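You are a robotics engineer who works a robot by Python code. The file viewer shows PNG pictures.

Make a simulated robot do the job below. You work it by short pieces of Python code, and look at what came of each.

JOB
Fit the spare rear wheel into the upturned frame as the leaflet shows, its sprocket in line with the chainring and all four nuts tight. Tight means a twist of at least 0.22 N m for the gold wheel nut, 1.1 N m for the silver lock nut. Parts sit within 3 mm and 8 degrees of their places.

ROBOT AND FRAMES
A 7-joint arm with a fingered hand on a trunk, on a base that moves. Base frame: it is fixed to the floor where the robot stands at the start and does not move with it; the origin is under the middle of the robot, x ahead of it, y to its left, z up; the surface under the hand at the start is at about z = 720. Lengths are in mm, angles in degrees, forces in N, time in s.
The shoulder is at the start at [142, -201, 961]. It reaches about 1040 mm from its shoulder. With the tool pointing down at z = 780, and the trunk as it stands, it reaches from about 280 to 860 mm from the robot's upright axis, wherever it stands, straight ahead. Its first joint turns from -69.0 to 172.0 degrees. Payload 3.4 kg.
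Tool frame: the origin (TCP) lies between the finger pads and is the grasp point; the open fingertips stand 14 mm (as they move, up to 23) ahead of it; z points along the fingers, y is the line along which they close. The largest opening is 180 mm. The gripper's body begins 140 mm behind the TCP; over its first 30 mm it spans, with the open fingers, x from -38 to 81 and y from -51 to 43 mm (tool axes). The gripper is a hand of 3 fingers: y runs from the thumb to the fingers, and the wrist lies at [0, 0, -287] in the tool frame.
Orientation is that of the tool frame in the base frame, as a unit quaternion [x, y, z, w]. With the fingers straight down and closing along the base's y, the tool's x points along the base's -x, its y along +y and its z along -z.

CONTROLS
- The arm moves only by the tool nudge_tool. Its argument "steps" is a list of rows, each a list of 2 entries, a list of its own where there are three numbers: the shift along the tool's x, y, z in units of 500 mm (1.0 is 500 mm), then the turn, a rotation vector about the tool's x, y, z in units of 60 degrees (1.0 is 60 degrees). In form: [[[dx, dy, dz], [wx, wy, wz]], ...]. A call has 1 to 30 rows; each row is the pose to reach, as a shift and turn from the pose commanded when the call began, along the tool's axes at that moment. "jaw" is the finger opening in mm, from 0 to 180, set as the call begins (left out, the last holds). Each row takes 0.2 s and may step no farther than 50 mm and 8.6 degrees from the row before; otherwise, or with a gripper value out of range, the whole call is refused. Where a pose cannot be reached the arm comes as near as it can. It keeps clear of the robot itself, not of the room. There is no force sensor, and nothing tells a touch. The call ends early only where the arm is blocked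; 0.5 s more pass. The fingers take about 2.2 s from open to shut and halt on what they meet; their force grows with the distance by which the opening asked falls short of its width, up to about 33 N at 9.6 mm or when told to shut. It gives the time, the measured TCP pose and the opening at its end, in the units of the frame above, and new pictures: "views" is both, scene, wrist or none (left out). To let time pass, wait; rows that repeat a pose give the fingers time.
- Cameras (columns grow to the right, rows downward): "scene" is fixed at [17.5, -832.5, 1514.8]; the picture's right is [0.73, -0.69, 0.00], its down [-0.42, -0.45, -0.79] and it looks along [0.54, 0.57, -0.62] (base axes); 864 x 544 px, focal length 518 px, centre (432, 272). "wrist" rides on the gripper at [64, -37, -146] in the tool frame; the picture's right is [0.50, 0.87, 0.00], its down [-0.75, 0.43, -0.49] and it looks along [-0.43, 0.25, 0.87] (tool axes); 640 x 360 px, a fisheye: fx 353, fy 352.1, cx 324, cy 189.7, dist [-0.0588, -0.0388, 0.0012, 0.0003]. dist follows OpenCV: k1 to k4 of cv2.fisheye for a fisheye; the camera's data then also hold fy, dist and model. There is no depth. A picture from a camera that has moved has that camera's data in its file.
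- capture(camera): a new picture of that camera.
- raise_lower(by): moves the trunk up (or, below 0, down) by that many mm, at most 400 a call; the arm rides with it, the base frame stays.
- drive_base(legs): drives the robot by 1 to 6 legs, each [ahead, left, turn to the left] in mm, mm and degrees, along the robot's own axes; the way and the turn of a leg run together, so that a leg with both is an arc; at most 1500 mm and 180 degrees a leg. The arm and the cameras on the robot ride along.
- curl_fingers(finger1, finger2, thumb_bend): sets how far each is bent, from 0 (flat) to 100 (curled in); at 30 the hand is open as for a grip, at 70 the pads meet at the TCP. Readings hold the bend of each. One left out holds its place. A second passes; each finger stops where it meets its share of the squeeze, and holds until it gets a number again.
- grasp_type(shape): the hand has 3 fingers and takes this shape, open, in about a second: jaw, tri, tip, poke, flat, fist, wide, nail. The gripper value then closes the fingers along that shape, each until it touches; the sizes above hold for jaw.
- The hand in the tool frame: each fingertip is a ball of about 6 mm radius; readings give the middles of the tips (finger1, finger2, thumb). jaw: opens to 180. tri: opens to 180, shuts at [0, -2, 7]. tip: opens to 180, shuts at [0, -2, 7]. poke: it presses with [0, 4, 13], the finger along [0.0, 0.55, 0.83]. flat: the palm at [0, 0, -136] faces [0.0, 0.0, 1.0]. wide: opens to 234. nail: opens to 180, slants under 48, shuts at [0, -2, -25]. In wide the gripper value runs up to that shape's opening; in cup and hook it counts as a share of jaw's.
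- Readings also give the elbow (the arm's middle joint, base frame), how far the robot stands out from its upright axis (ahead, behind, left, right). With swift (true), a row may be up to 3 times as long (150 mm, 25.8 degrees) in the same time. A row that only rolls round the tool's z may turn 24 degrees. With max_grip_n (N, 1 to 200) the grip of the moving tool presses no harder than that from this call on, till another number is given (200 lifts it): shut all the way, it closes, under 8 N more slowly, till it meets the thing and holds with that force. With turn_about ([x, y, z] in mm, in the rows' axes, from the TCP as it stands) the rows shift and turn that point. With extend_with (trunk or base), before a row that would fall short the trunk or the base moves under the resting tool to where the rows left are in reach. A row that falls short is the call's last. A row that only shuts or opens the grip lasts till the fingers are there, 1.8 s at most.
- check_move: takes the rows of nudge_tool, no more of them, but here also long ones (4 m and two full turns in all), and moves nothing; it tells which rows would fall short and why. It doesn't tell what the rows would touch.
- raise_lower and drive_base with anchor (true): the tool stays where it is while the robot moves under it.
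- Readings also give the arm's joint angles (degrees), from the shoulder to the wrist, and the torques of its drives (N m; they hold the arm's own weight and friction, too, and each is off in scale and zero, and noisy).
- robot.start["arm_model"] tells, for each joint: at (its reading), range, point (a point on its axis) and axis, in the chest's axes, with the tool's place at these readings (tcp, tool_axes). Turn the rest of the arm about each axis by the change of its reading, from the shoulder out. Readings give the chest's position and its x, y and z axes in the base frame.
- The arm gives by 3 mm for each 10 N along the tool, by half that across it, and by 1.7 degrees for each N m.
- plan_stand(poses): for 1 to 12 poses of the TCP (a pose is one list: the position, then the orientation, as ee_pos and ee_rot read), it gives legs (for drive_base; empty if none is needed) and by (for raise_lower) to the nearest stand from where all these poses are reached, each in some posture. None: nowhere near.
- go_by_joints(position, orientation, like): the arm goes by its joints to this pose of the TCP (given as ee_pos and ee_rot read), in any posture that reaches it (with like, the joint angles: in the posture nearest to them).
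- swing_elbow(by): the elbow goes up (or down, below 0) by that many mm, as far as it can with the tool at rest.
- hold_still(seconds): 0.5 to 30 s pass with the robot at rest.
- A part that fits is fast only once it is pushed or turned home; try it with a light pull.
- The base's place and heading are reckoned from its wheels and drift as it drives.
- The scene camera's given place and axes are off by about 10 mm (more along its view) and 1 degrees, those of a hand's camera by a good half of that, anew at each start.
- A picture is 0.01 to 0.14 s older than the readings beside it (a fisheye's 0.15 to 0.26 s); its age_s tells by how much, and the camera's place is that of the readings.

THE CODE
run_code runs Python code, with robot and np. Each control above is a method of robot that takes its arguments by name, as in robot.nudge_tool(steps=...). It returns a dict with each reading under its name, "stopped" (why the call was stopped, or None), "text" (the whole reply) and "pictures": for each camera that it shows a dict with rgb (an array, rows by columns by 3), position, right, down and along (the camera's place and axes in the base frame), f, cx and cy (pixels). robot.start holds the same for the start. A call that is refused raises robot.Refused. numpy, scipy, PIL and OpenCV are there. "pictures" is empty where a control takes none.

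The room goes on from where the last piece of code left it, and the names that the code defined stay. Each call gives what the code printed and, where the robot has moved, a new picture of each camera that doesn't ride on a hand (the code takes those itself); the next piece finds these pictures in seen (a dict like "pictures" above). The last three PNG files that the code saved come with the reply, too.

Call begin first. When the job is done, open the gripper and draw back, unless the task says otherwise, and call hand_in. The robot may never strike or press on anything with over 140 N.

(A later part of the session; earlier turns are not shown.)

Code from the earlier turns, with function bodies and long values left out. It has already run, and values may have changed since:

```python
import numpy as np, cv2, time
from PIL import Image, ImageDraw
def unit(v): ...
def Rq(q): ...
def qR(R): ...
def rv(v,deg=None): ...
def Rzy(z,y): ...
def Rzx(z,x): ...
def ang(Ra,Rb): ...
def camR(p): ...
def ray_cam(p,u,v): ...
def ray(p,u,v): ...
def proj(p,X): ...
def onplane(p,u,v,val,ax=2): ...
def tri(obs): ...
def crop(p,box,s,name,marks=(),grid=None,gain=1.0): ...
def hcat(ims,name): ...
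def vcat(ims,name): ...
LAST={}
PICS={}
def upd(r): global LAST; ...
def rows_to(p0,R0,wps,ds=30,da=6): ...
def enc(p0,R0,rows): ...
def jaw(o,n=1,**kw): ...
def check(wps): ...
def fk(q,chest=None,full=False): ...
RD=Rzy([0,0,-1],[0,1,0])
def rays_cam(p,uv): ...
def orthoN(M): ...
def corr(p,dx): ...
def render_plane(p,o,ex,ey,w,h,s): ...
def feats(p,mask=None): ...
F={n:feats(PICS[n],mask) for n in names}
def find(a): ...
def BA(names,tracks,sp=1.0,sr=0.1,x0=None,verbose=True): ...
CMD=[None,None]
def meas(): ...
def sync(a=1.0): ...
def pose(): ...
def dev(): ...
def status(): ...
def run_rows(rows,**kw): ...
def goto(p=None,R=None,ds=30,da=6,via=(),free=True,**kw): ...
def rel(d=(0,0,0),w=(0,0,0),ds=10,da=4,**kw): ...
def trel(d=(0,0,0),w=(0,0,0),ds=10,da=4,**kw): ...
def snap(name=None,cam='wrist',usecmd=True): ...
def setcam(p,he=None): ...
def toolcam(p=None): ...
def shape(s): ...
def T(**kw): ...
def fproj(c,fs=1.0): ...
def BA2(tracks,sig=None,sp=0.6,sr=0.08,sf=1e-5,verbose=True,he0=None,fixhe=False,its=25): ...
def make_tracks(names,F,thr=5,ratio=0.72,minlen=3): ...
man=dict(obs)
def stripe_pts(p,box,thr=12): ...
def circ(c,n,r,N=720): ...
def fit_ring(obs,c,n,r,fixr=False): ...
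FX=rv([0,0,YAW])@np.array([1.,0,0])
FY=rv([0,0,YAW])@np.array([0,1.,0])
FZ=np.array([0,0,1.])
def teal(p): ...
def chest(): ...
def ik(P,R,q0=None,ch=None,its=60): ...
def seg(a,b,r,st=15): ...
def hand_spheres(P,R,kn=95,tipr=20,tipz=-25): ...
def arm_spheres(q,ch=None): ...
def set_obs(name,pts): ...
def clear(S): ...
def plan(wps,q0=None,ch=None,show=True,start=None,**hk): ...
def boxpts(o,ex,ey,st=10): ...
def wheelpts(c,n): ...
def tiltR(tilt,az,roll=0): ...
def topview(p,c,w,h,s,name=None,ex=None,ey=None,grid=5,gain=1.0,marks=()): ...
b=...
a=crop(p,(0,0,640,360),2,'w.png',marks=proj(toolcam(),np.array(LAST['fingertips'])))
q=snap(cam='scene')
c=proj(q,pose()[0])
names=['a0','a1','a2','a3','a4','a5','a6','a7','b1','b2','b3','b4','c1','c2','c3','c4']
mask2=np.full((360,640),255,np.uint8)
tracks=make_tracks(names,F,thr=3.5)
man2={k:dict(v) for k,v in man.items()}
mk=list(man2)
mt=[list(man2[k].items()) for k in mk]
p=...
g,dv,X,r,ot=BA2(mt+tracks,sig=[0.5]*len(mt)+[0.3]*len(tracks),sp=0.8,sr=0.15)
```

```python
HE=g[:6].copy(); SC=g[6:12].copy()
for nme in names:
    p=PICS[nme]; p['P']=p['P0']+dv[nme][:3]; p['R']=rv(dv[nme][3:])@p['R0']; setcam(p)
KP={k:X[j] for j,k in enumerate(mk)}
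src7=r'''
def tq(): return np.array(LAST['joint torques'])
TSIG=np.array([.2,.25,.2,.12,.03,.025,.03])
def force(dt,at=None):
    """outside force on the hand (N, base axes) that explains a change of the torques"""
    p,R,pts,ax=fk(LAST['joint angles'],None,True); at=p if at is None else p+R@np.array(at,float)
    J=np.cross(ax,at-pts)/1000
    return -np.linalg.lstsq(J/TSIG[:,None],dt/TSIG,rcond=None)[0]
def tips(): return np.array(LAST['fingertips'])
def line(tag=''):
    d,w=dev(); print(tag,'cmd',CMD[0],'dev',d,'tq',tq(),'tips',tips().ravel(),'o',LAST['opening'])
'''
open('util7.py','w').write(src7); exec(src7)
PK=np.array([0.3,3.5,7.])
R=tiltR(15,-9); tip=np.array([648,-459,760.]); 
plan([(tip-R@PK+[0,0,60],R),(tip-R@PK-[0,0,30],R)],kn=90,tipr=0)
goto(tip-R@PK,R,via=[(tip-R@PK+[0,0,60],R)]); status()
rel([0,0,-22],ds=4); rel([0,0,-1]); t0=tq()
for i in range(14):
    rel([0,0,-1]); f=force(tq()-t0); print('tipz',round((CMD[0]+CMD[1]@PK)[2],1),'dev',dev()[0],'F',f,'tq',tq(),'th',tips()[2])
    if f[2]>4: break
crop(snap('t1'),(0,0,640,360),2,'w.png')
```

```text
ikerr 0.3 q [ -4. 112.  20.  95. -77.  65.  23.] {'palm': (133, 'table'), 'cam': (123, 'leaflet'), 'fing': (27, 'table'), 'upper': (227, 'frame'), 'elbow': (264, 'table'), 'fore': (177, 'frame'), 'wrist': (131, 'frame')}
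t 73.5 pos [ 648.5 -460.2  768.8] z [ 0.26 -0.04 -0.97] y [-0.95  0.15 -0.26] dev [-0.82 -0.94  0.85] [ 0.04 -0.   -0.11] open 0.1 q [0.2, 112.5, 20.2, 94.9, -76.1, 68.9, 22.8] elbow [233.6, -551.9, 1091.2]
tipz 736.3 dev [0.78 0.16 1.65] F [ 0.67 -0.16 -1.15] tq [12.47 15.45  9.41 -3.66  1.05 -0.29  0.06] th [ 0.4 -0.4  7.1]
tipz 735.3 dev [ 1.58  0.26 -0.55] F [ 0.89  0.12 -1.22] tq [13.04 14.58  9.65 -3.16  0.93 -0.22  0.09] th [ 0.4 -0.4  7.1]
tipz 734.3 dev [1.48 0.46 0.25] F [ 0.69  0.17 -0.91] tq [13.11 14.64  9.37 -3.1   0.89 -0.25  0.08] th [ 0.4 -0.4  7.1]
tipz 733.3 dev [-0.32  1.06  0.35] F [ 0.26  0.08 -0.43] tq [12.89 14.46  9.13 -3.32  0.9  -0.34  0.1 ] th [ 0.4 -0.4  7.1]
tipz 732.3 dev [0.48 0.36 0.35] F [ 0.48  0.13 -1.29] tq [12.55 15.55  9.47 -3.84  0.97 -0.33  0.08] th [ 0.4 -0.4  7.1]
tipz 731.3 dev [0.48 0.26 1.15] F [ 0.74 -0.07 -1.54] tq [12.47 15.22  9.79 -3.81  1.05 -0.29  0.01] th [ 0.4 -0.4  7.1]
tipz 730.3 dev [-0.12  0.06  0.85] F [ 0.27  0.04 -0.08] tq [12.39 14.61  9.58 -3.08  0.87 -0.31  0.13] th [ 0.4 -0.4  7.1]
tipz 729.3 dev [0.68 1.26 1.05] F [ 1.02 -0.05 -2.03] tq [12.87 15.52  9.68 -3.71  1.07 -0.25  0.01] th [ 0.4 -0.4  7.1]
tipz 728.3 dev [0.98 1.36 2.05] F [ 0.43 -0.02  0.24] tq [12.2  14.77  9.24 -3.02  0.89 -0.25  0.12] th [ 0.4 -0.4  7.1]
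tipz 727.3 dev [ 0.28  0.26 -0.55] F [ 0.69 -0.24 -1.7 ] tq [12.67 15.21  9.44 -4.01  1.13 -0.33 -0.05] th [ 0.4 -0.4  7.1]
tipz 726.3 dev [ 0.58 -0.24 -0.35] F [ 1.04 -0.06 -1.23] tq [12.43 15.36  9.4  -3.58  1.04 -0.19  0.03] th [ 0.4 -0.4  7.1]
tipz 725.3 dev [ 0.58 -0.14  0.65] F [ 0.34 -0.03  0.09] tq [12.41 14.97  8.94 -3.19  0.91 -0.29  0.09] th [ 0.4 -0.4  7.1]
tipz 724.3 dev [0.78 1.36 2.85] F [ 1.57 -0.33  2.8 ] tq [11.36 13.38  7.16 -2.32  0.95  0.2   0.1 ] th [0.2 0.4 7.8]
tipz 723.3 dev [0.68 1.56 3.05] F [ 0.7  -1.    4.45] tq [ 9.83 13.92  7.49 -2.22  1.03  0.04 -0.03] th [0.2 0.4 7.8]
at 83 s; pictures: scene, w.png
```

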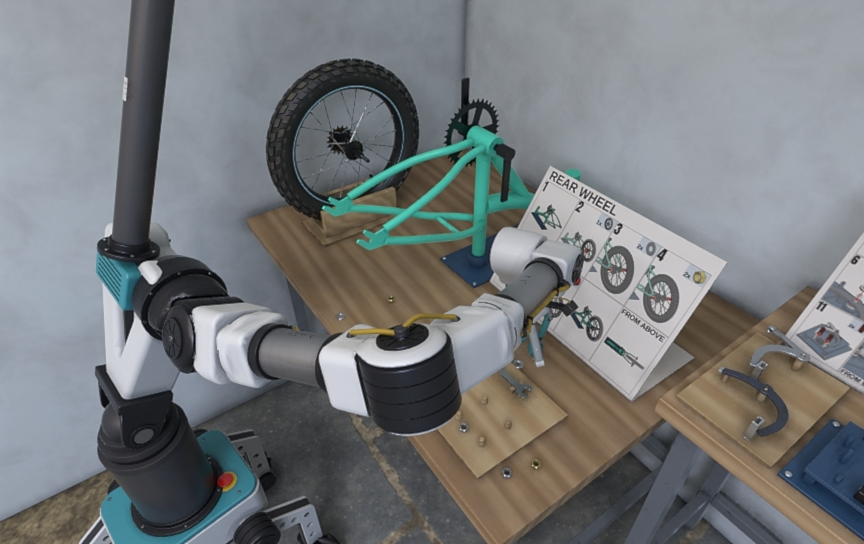

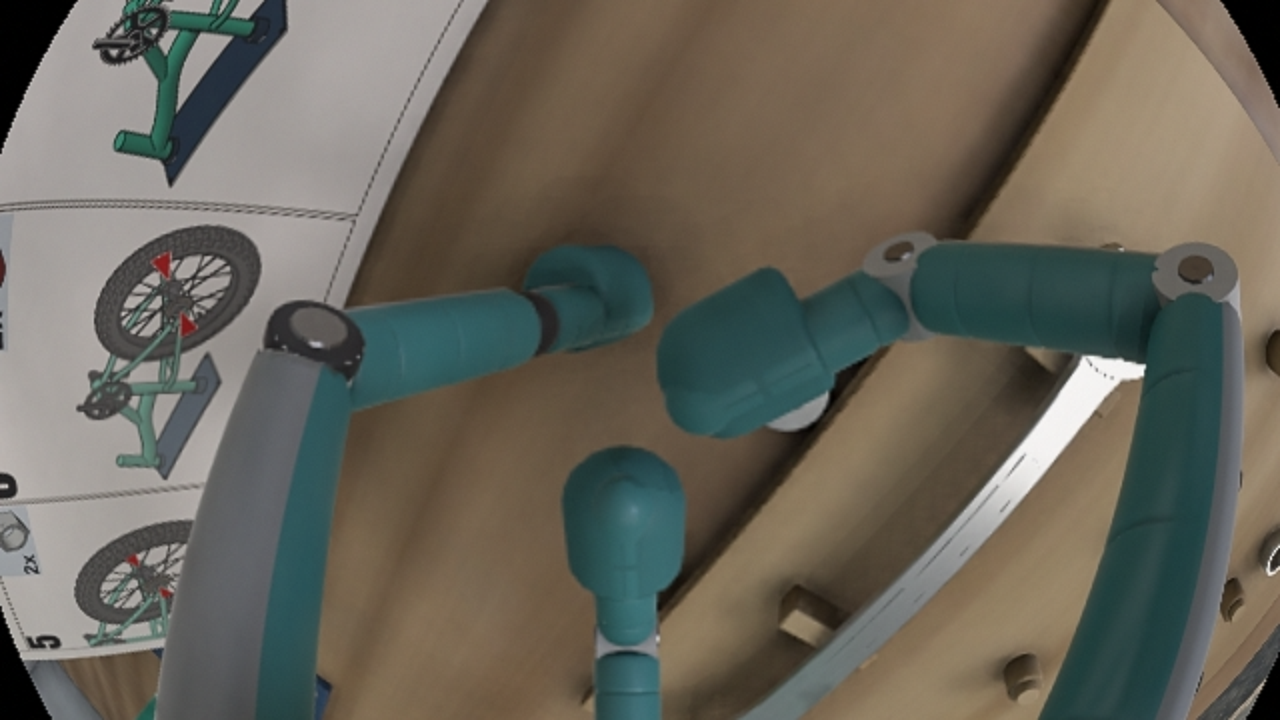

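```python
def probe(d,n,thr=3.0,pre=2,verbose=True,at=None,step_axes='base'):
    """step by d up to n times; stop when the force against the motion passes thr"""
    d=np.array(d,float); u=unit(d); base=[]; out=[]
    for i in range(n):
        r=rel(d)
        if r.get('bad'): return None
        if i<pre: base.append(tq()); continue
        f=force(tq()-np.mean(base,0),at); out.append(round(float(-f@u),1))
        if -f@u>thr:
            if verbose: print('touch at',CMD[0],'F',f,'hist',out,'dev',dev()[0])
            return CMD[0].copy()
        if abs(f@u)<thr*0.5 and len(base)<5: base.append(tq())
    if verbose: print('no touch',CMD[0],out)
    return None
PK=np.array([0.3,-0.4,7.2])
rel([0,0,14],ds=5)
R=pose()[1]; tip=np.array([610.6,-453.3,737.])
goto(tip-R@PK,R,ds=10,free=False)
crop(snap('t2'),(160,60,480,300),3,'w.png',marks=[proj(toolcam(),PK)])
probe([0,0,-1],14,thr=2.5); print('tip z',(CMD[0]+CMD[1]@PK))
crop(snap('t3'),(160,60,480,300),3,'w2.png')
```

```text
touch at [ 608.43 -452.65  733.85] F [ 0.3  -0.41  3.17] hist [-0.5, 0.5, -0.1, -1.1, 0.3, 1.9, 2.3, 3.2] dev [ 0.17 -0.55  2.45]
tip z [ 610.6 -453.3  727. ]
at 90 s; pictures: scene, w.png, w2.png
```

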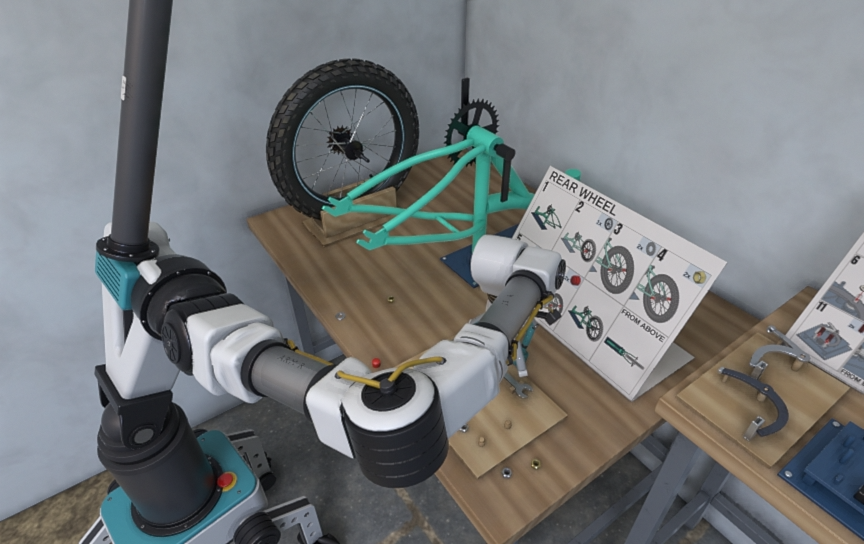

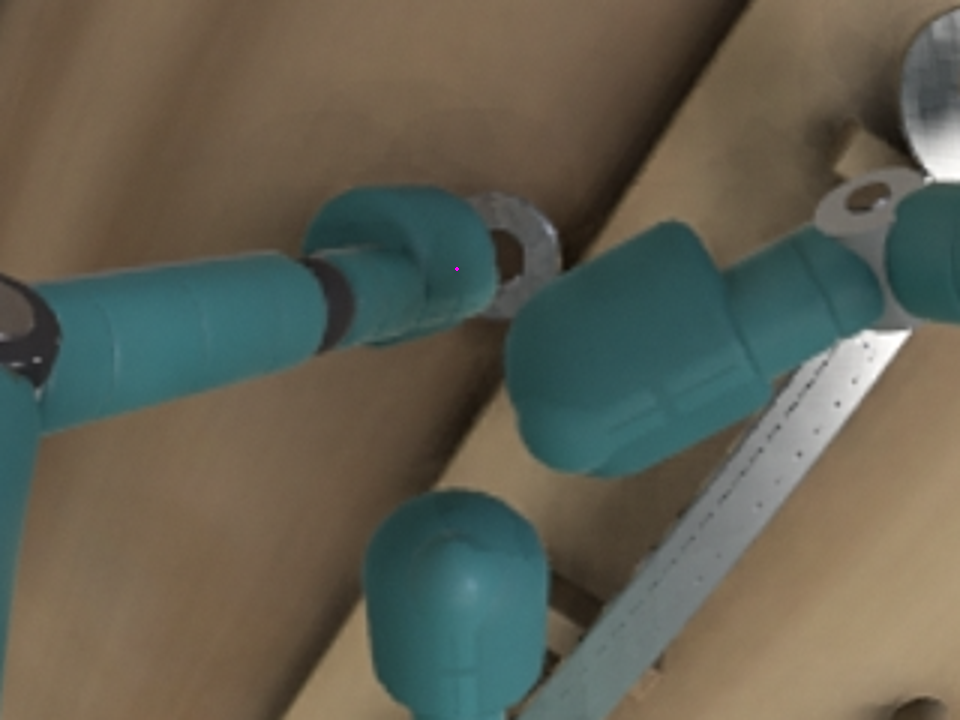

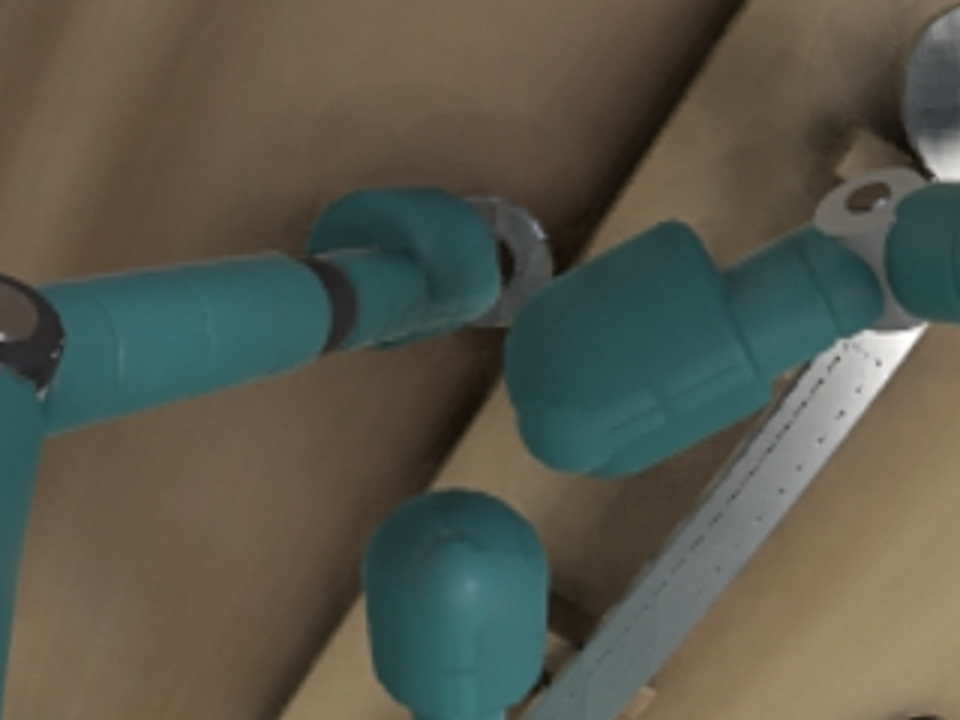

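```python
rel(FX*10,ds=2.5); line()
a=crop(snap('t4'),(240,80,440,230),4,None)
hcat([crop(PICS['t3'],(240,80,440,230),4,None),a],'w.png')
```

```text
cmd [ 618.31 -454.16  733.85] dev [0.99 0.06 1.45] tq [ 8.86 14.42  7.6  -2.67  0.64 -0.13  0.08] tips [ 13.    8.4 -46.  -12.8   8.5 -46.    0.1  -1.5   8.4] o 0.1
at 91 s; pictures: scene, w.png
```

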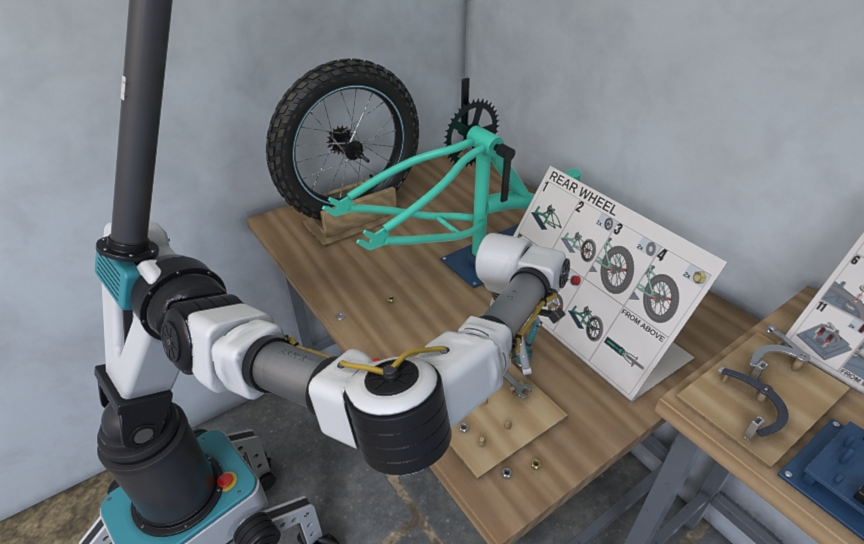

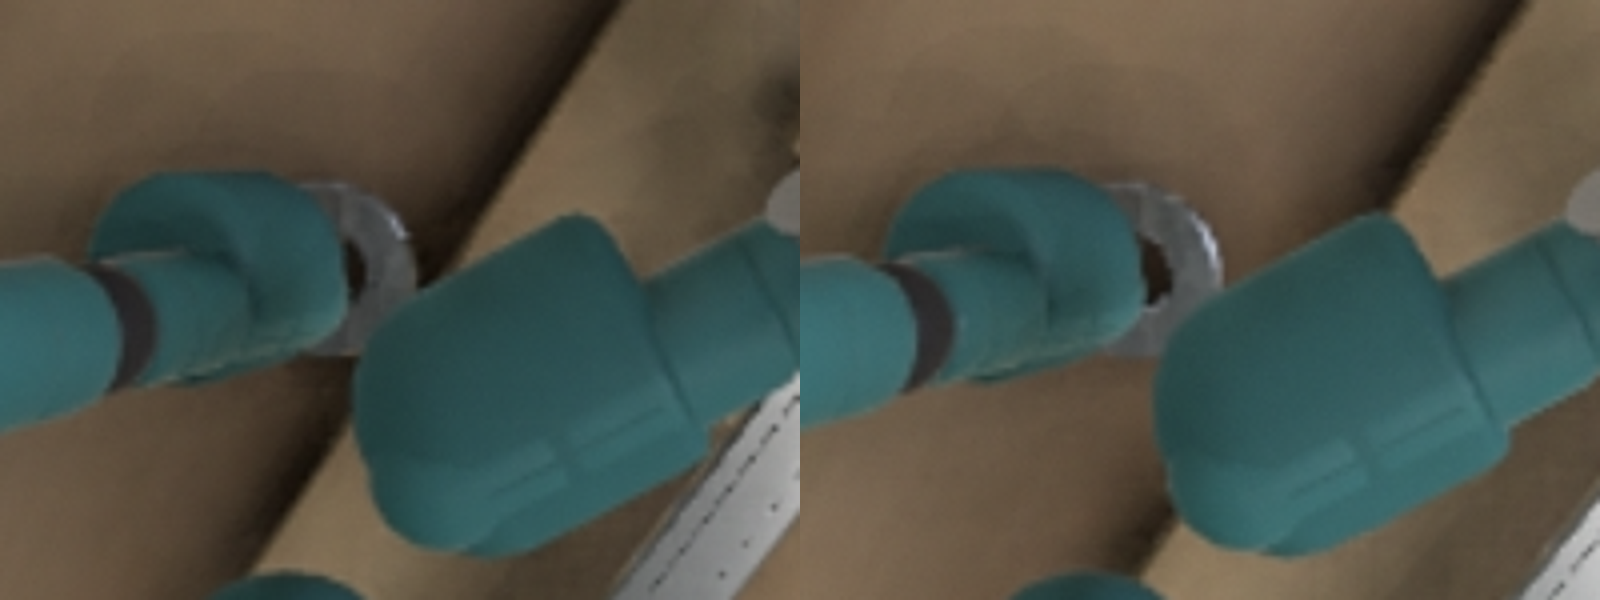

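```python
rel(FX*24,ds=3); line()
rel([0,0,30],ds=6); a=crop(snap('t5'),(0,0,640,360),1,None)
goto([540,-470,830],ds=20)
shape('jaw'); jaw(100,2)
goto([540,-470,815],rv([0,0,60])@RD); status()
ims=[a]
for i,rz in enumerate([120,60,0,-50,-110][:4]):
    r=goto([540,-470,815],rv([0,0,rz])@RD,da=12,free=False) if False else run_rows(rows_to(*pose(),[(pose()[0],pose()[1]@rv([0,0,(-60 if i==0 else 60)]))],30,12))
    status(); ims.append(crop(snap(f'r{i}'),(0,0,640,360),1,None))
vcat([hcat(ims[0:2],None),hcat(ims[2:4],None),hcat(ims[4:6],None)],'w.png')
```

```text
cmd [ 642.04 -457.77  733.85] dev [-1.34  0.87  0.95] tq [ 9.44 14.33  7.52 -2.96  0.58 -0.39  0.01] tips [ 13.    8.4 -46.  -12.8   8.5 -46.   -0.4   0.5   7.2] o 0.1
t 102.8 pos [ 538.4 -469.4  814.6] z [ 0.  0. -1.] y [-0.87  0.5  -0.  ] dev [-1.6  0.6 -0.4] [ 0.06 -0.1  -0.1 ] open 99.5 q [15.2, 107.8, 14.7, 96.6, -72.2, 92.6, 40.8] elbow [191.8, -564.8, 1078.2]
t 104.3 pos [ 540.9 -470.4  815. ] z [ 0.  0. -1.] y [-0.87 -0.5  -0.  ] dev [ 0.9 -0.4  0. ] [ 0.1  -0.06 -0.16] open 99.5 q [13.0, 106.4, 18.3, 96.3, -73.6, 94.3, -18.7] elbow [194.6, -563.3, 1067.9]
t 105.9 pos [ 539.9 -470.9  815.7] z [ 0.  0. -1.] y [-0.87  0.5   0.  ] dev [-0.1 -0.9  0.7] [ 0.16 -0.04  0.1 ] open 99.5 q [15.0, 107.9, 14.4, 96.6, -72.1, 92.3, 40.5] elbow [190.7, -566.0, 1082.4]
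t 107.5 pos [ 539.8 -470.8  815.6] z [-0.  0. -1.] y [-0.  1.  0.] dev [-0.2 -0.8  0.6] [0.23 0.23 0.11] open 99.5 q [17.5, 111.2, 9.3, 96.4, -69.1, 89.3, 99.3] elbow [188.3, -555.8, 1100.0]
t 109.2 pos [ 539.2 -468.9  815.9] z [-0.  0. -1.] y [ 0.87  0.5  -0.  ] dev [-0.8  1.1  0.9] [ 0.11  0.2  -0.  ] open 99.5 q [19.9, 116.4, 2.2, 97.0, -64.4, 84.2, 157.2] elbow [186.6, -547.1, 1128.6]
at 109 s; pictures: scene, w.png
```

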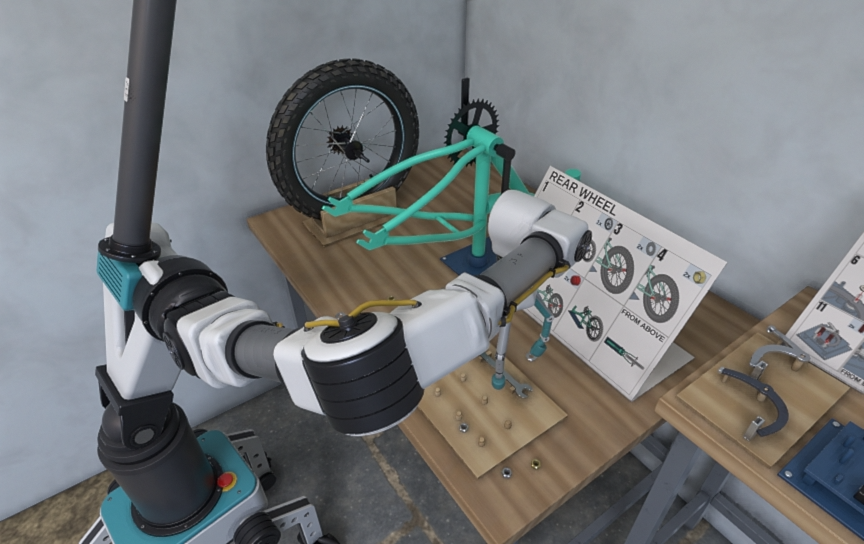

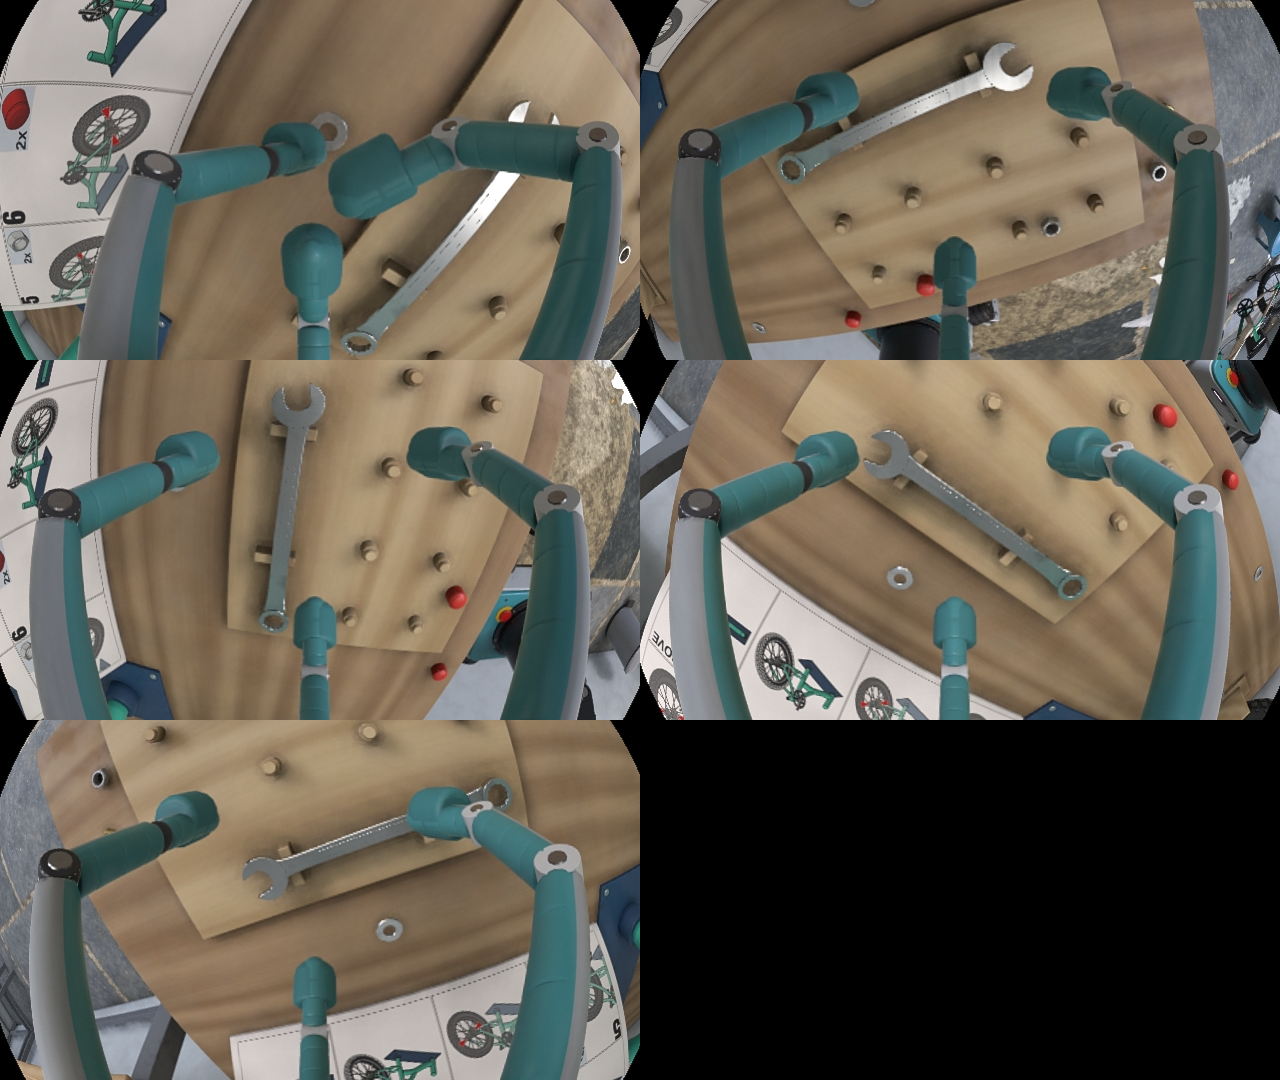

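```python
ims=[topview(PICS[f'r{i}'],np.array([530,-440,744.]),260,150,3.6,grid=10) for i in range(4)]
vcat([hcat(ims[:2],None),hcat(ims[2:],None)],'c1.png')
```

```text
at 109 s; pictures: c1.png
```

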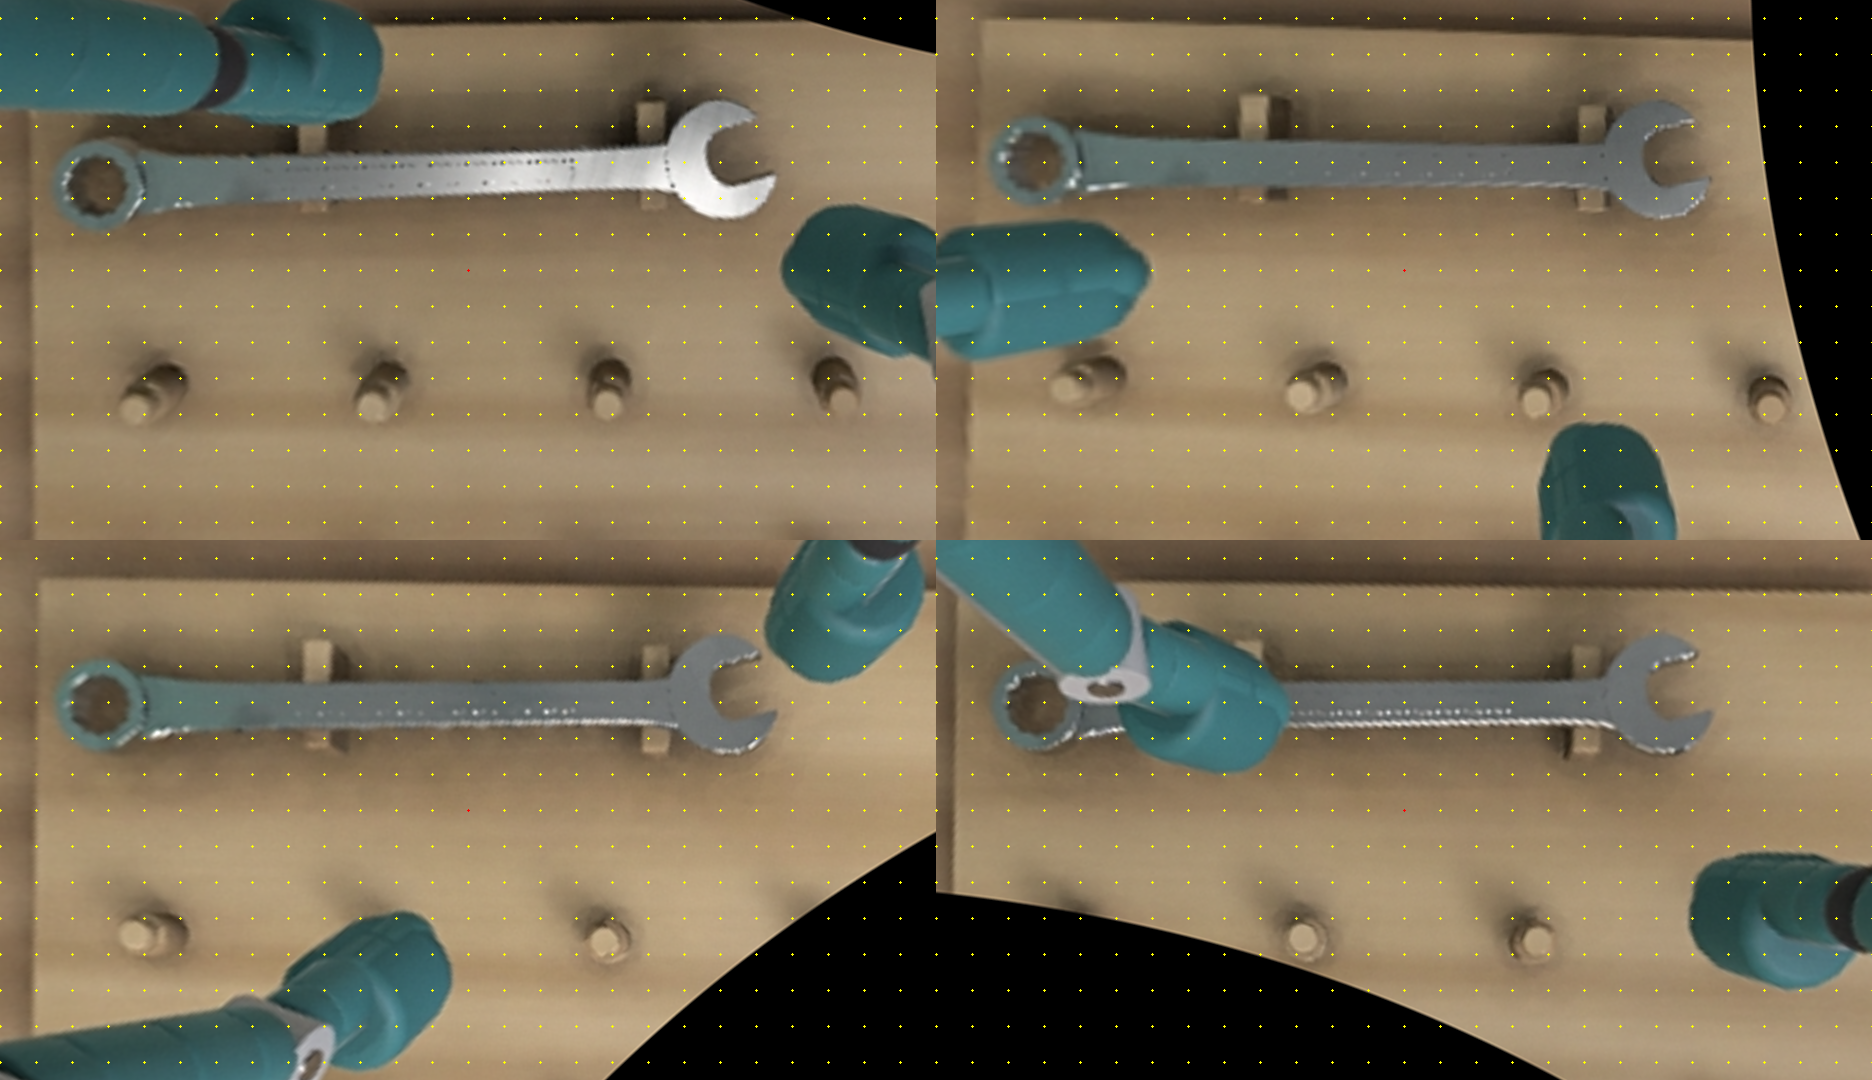

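```python
_snap=snap
def snap(name=None,cam='wrist',usecmd=True,wait=True):
    if wait and not LAST.get('settled'):
        upd(robot.hold_still(seconds=0.5)); LAST['settled']=True
    return _snap(name,cam,usecmd)
snap('r3')
for i in (2,1,0):
    trel(w=[0,0,-60],da=12); snap(f'r{i}'); status()
trel(w=[0,0,-60],da=12); snap('r4'); status()
trel(w=[0,0,60],da=12); snap('r5'); status()
ims=[topview(PICS[f'r{i}'],np.array([530,-440,744.]),260,130,3.6,grid=10) for i in range(6)]
vcat([hcat(ims[:2],None),hcat(ims[2:4],None),hcat(ims[4:],None)],'c1.png')
```

```text
t 111.7 pos [ 539.5 -468.9  815.4] z [-0.  0. -1.] y [0. 1. 0.] dev [-0.5  1.1  0.4] [ 0.11  0.11 -0.11] open 99.5 q [17.5, 111.3, 9.2, 96.6, -69.1, 89.2, 99.6] elbow [189.7, -558.3, 1100.4]
t 113.8 pos [ 539.4 -469.3  815.4] z [-0.  0. -1.] y [-0.87  0.5   0.  ] dev [-0.6  0.7  0.4] [0.1  0.06 0.  ] open 99.5 q [14.2, 107.9, 15.5, 96.2, -72.2, 92.7, 40.6] elbow [193.7, -563.2, 1079.4]
t 115.9 pos [ 539.4 -468.9  815.7] z [-0.01  0.   -1.  ] y [-0.87 -0.5   0.  ] dev [-0.6  1.1  0.7] [ 0.07  0.36 -0.16] open 99.5 q [12.2, 106.5, 18.9, 96.2, -73.5, 94.4, -18.6] elbow [196.3, -568.8, 1069.7]
t 118.0 pos [ 540.9 -470.1  813.8] z [ 0.  0. -1.] y [-0. -1. -0.] dev [ 0.9 -0.1 -1.2] [ 0.11 -0.   -0.23] open 99.5 q [9.7, 104.7, 23.2, 96.3, -75.3, 96.2, -77.9] elbow [198.3, -571.4, 1061.0]
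t 120.1 pos [ 539.9 -470.9  815.4] z [-0.  0. -1.] y [-0.87 -0.5   0.  ] dev [-0.1 -0.9  0.4] [ 0.06  0.1  -0.1 ] open 99.5 q [12.2, 106.1, 19.5, 96.2, -73.8, 94.8, -18.7] elbow [195.1, -565.8, 1069.5]
at 120 s; pictures: scene, c1.png
```

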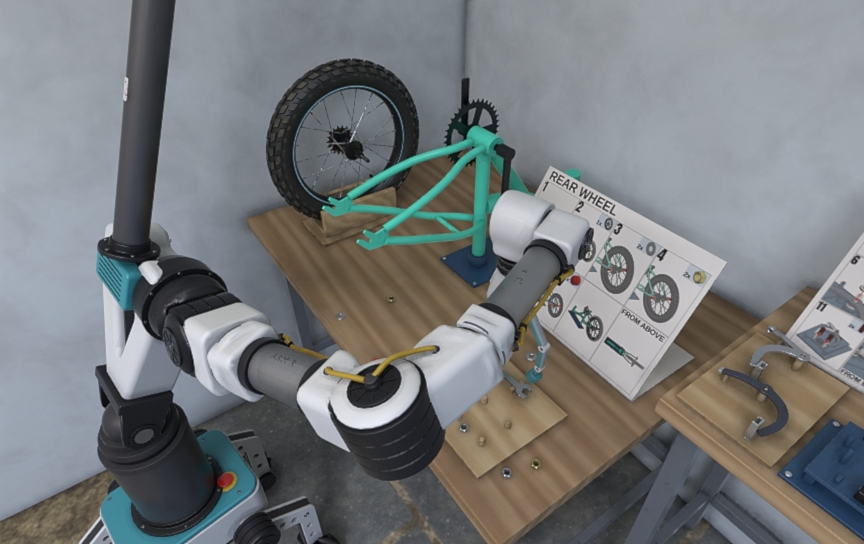

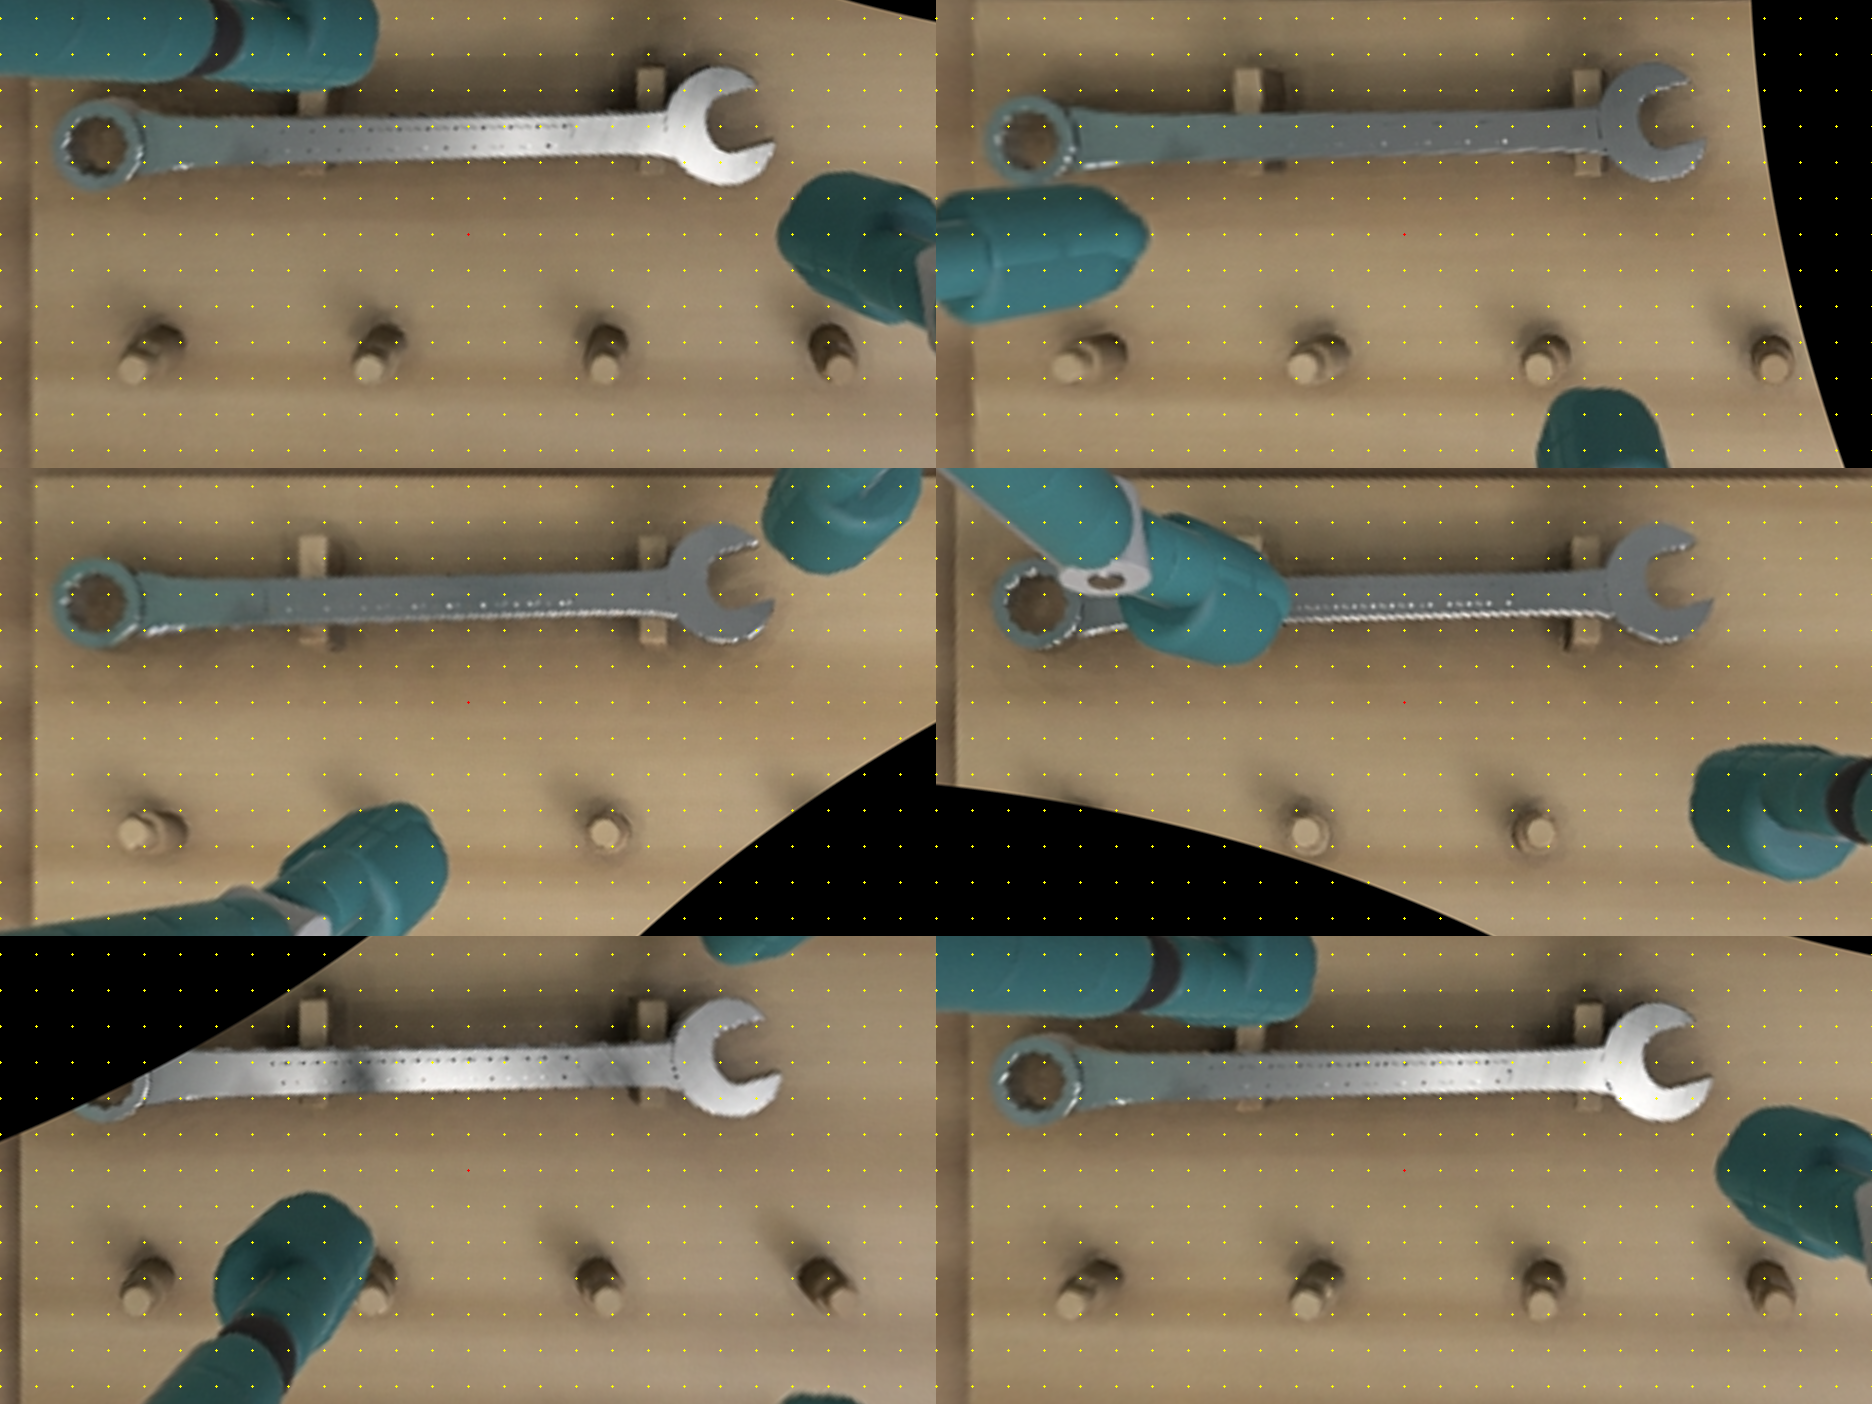

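```python
goto([520,-470,880],rv([0,0,60])@RD,free=False)
views={
'd1':([560,-450,880],rv([0,-20,0])@rv([0,0,20])@RD),
'd2':([580,-560,860],rv([10,-25,0])@rv([0,0,-10])@RD),
'd3':([600,-430,830],rv([-10,-15,0])@rv([0,0,-60])@RD),
'd4':([500,-420,950],rv([-15,-10,0])@rv([0,0,-30])@RD),
'd5':([480,-580,950],rv([20,-10,0])@rv([0,0,0])@RD),
'd6':([470,-400,1020],rv([10,-10,0])@rv([0,0,10])@RD),
'd7':([480,-400,830],rv([0,0,0])@rv([0,0,0])@RD),
}
plan(list(views.values()),kn=95,tipz=7,tipr=56)
ims=[]
for k,(Pp,R) in views.items():
    r=goto(Pp,R,free=False); ims.append(crop(snap(k),(0,0,640,360),.75,None)); print(k,dev(),PICS[k]['P']-PICS[k]['cp'])
    if r.get('bad'): break
vcat([hcat(ims[0:4],None),hcat(ims[4:8],None)],'w.png')
```

```text
ikerr 29.3 q [ 30. 111.   3. 111. -67.  90. 111.] {'palm': (129, 'frame'), 'cam': (128, 'frame'), 'fing': (96, 'table'), 'upper': (134, 'table'), 'elbow': (91, 'table'), 'fore': (129, 'table'), 'wrist': (113, 'frame')}
d1 (array([-1.1, -0.8,  0.3]), array([ 0.15,  0.02, -0.09])) [-1.13  0.03  0.04]
d2 (array([ 0.4, -0.6,  0.6]), array([-0.15, -0.03,  0.17])) [ 0.08 -0.15  0.05]
d3 (array([-1.5,  0.8,  0.2]), array([-0.08, -0.17, -0.03])) [-0.55  0.89 -0.13]
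DEV [-3.3  0.6 -2.5] [-0.08 -0.01  0.06]
d4 (array([-3.4,  0.2, -2.4]), array([-0.08, -0.01,  0.06])) [-3.18  0.53 -2.55]
d5 (array([-1.2, -1.3, -0.7]), array([-0.04, -0.12, -0.14])) [-1.15 -0.64 -0.69]
d6 (array([-1. , -0.4, -0.8]), array([ 0.09,  0.16, -0.04])) [-0.27 -0.35  0.07]
d7 (array([ 0.2, -1.4,  1.2]), array([ 0.11, -0.11,  0.23])) [ 0.01 -0.44  0.72]
at 141 s; pictures: scene, w.png
```

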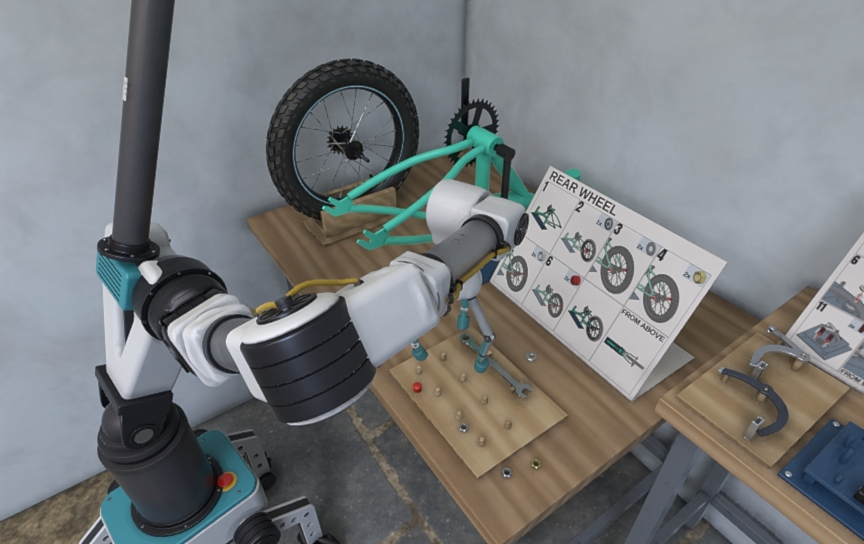

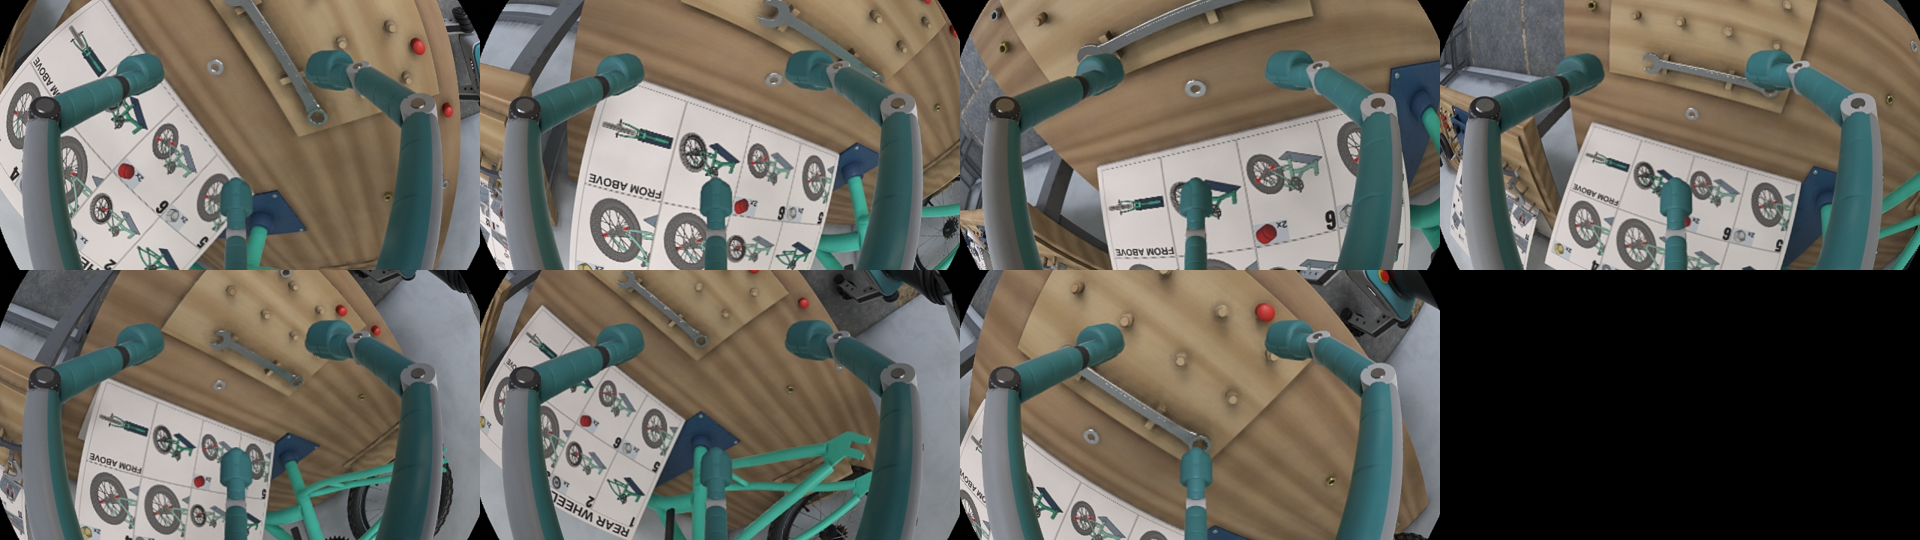

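```python
src8=r'''
from scipy.ndimage import map_coordinates
from scipy.optimize import minimize
def samp(p,X,sig=0.0):
    uv=proj(p,X.reshape(-1,3)); a=p['rgb'].astype(np.float32)
    return np.stack([map_coordinates(a[...,k],[uv[:,1],uv[:,0]],order=1,mode='nearest') for k in range(3)],-1).reshape(*X.shape[:-1],3)
def basis(n):
    n=unit(n); a=unit(np.cross(n,[0,0,1]) if abs(n[2])<.9 else np.cross(n,[1,0,0])); return a,np.cross(n,a)
def find_circle(p,c,n,radii,rng=4,st=0.25,signs=None,N=48,d=0.45):
    """centre of rings of given radii in the plane (c,n); signs: +1 if brighter inside"""
    a,b=basis(n); s=8.0; W=2*(rng+max(radii)+2); im=render_plane(p,c,a,b,W,W,s).astype(np.float32); Wp=im.shape[0]
    t=np.linspace(0,2*np.pi,N,endpoint=False); o=np.arange(-rng,rng+1e-6,st); ox,oy=np.meshgrid(o,o); sc=np.zeros(ox.shape)
    def S(r): 
        x=(ox[...,None]+r*np.cos(t)+W/2)*s-.5; y=(oy[...,None]+r*np.sin(t)+W/2)*s-.5
        return np.stack([map_coordinates(im[...,k],[y,x],order=1,mode='nearest') for k in range(3)],-1)
    for i,r in enumerate(radii):
        df=S(r-d)-S(r+d)
        g=np.linalg.norm(df,axis=-1) if signs is None else np.maximum(df.mean(-1)*signs[i],0)
        sc+=np.sqrt(g+1).mean(-1)
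    sc=cv2.GaussianBlur(sc,(0,0),0.8); j,i=np.unravel_index(sc.argmax(),sc.shape)
    def sub(v,k): return 0 if k in (0,len(v)-1) else .5*(v[k-1]-v[k+1])/(v[k-1]-2*v[k]+v[k+1])
    return np.array(c,float)+a*(o[i]+st*sub(sc[j],i))+b*(o[j]+st*sub(sc[:,i],j)),sc.max()/len(radii)
'''
open('util8.py','w').write(src8); exec(src8)
C0=np.array([530,-440,744.]); pegs=[C0+(-FY)*((x-468)/3.6)+(-FX)*((367-234)/3.6) for x in (133,369,604,840)]
new=[f'r{i}' for i in range(6)]+[f'd{i}' for i in range(1,8)]
ptr=[]
for pg in pegs:
    t=[]
    for nme in new:
        p=PICS[nme]; uv=proj(p,pg)
        if not(10<uv[0]<630 and 10<uv[1]<350) or mask2[int(uv[1]),int(uv[0])]==0: continue
        cc,s=find_circle(p,pg,FZ,[4.0],rng=2,signs=[1]); t.append((nme,tuple(proj(p,cc)))); print(nme,(cc-pg)[:2],round(s,1),end=' | ')
    print(); ptr.append(t)
for nme in new: F[nme]=feats(PICS[nme],mask2)
tr2=make_tracks(new,F,thr=2.5); print(len(tr2))
for nme in new: PICS[nme]['P0']=PICS[nme]['P'].copy(); PICS[nme]['R0']=PICS[nme]['R'].copy()
g,dv,X,r,ot=BA2(ptr+tr2,sig=[0.25]*4+[0.3]*len(tr2),sp=0.4,sr=0.06); print(X[:4])
```

```text
r0 [-0.77  0.04] 4.5 | r1 [-0.32  0.17] 4.4 | r2 [ 0.46 -0.05] 5.2 | r4 [ 0.32 -1.15] 5.0 | r5 [-0.67 -0.44] 4.7 | d2 [-0.97 -0.71] 4.2 | d6 [ 0.35 -0.17] 4.1 | d7 [0.51 0.06] 4.7 | 
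r0 [-0.55  0.15] 4.9 | r1 [-0.29  0.6 ] 5.3 | r3 [ 0.66 -0.27] 5.4 | r5 [-0.6  -0.32] 5.2 | d2 [-0.59 -0.28] 4.8 | d4 [-0.55  0.2 ] 3.9 | d5 [ 0.53 -0.93] 3.8 | d6 [0.57 0.39] 4.1 | d7 [0.76 0.34] 5.2 | 
r0 [-0.78 -0.07] 4.9 | r1 [-0.35  0.34] 5.4 | r2 [ 0.44 -0.3 ] 5.7 | r3 [ 0.49 -0.37] 5.2 | r4 [ 0.17 -1.18] 4.5 | r5 [-0.91 -0.49] 5.0 | d4 [-0.98  0.46] 4.5 | d5 [ 0.72 -0.54] 3.9 | 
r1 [-0.4   0.61] 5.1 | r4 [-0.04 -1.18] 3.6 | r5 [-1.   -0.36] 4.0 | d3 [ 0.14 -0.41] 3.6 | d4 [-0.84  1.24] 3.5 | d5 [ 0.28 -0.48] 3.4 | d7 [0.21 1.29] 4.4 | 
392
med px 0.1827697707184697 
g [ 3.55  5.27  5.07 -0.22  0.49  0.24  0.    0.    0.    0.    0.    0.   -0.  ] f% -9.813833638298502e-06 
sd [ 0.22  0.42  0.6   0.04  0.06  0.07 10.   10.   20.    1.    1.    1.    0.  ]
d1 [-0.19  0.04  0.6   0.02  0.05 -0.05] 203
d2 [-0.02  0.2   0.35 -0.04 -0.09 -0.02] 227
d3 [-0.19 -0.11 -0.28  0.06 -0.02 -0.05] 150
d4 [ 0.67  0.2   0.52 -0.03 -0.08  0.05] 178
d5 [-0.28  0.24 -0.37  0.04  0.01 -0.01] 174
d6 [-0.37 -0.03 -0.07 -0.1   0.02  0.08] 145
d7 [-0.14 -0.45  0.47 -0.05  0.    0.05] 88
r0 [ 0.2  -0.32 -0.17  0.    0.   -0.03] 32
r1 [ 0.2  -0.27 -0.2   0.02  0.05  0.02] 34
r2 [ 0.14  0.51 -0.45  0.02  0.06  0.02] 113
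r3 [ 0.23 -0.21 -0.22  0.03  0.01 -0.03] 93
r4 [-0.49  0.25 -0.28  0.    0.02 -0.01] 19
r5 [ 0.25 -0.06  0.09  0.03 -0.01 -0.01] 31
[[ 507.74 -343.4   741.77]
 [ 498.13 -407.92  742.07]
 [ 488.19 -472.21  742.16]
 [ 478.2  -536.49  741.98]]
at 141 s; pictures: none, as the robot has not moved
```

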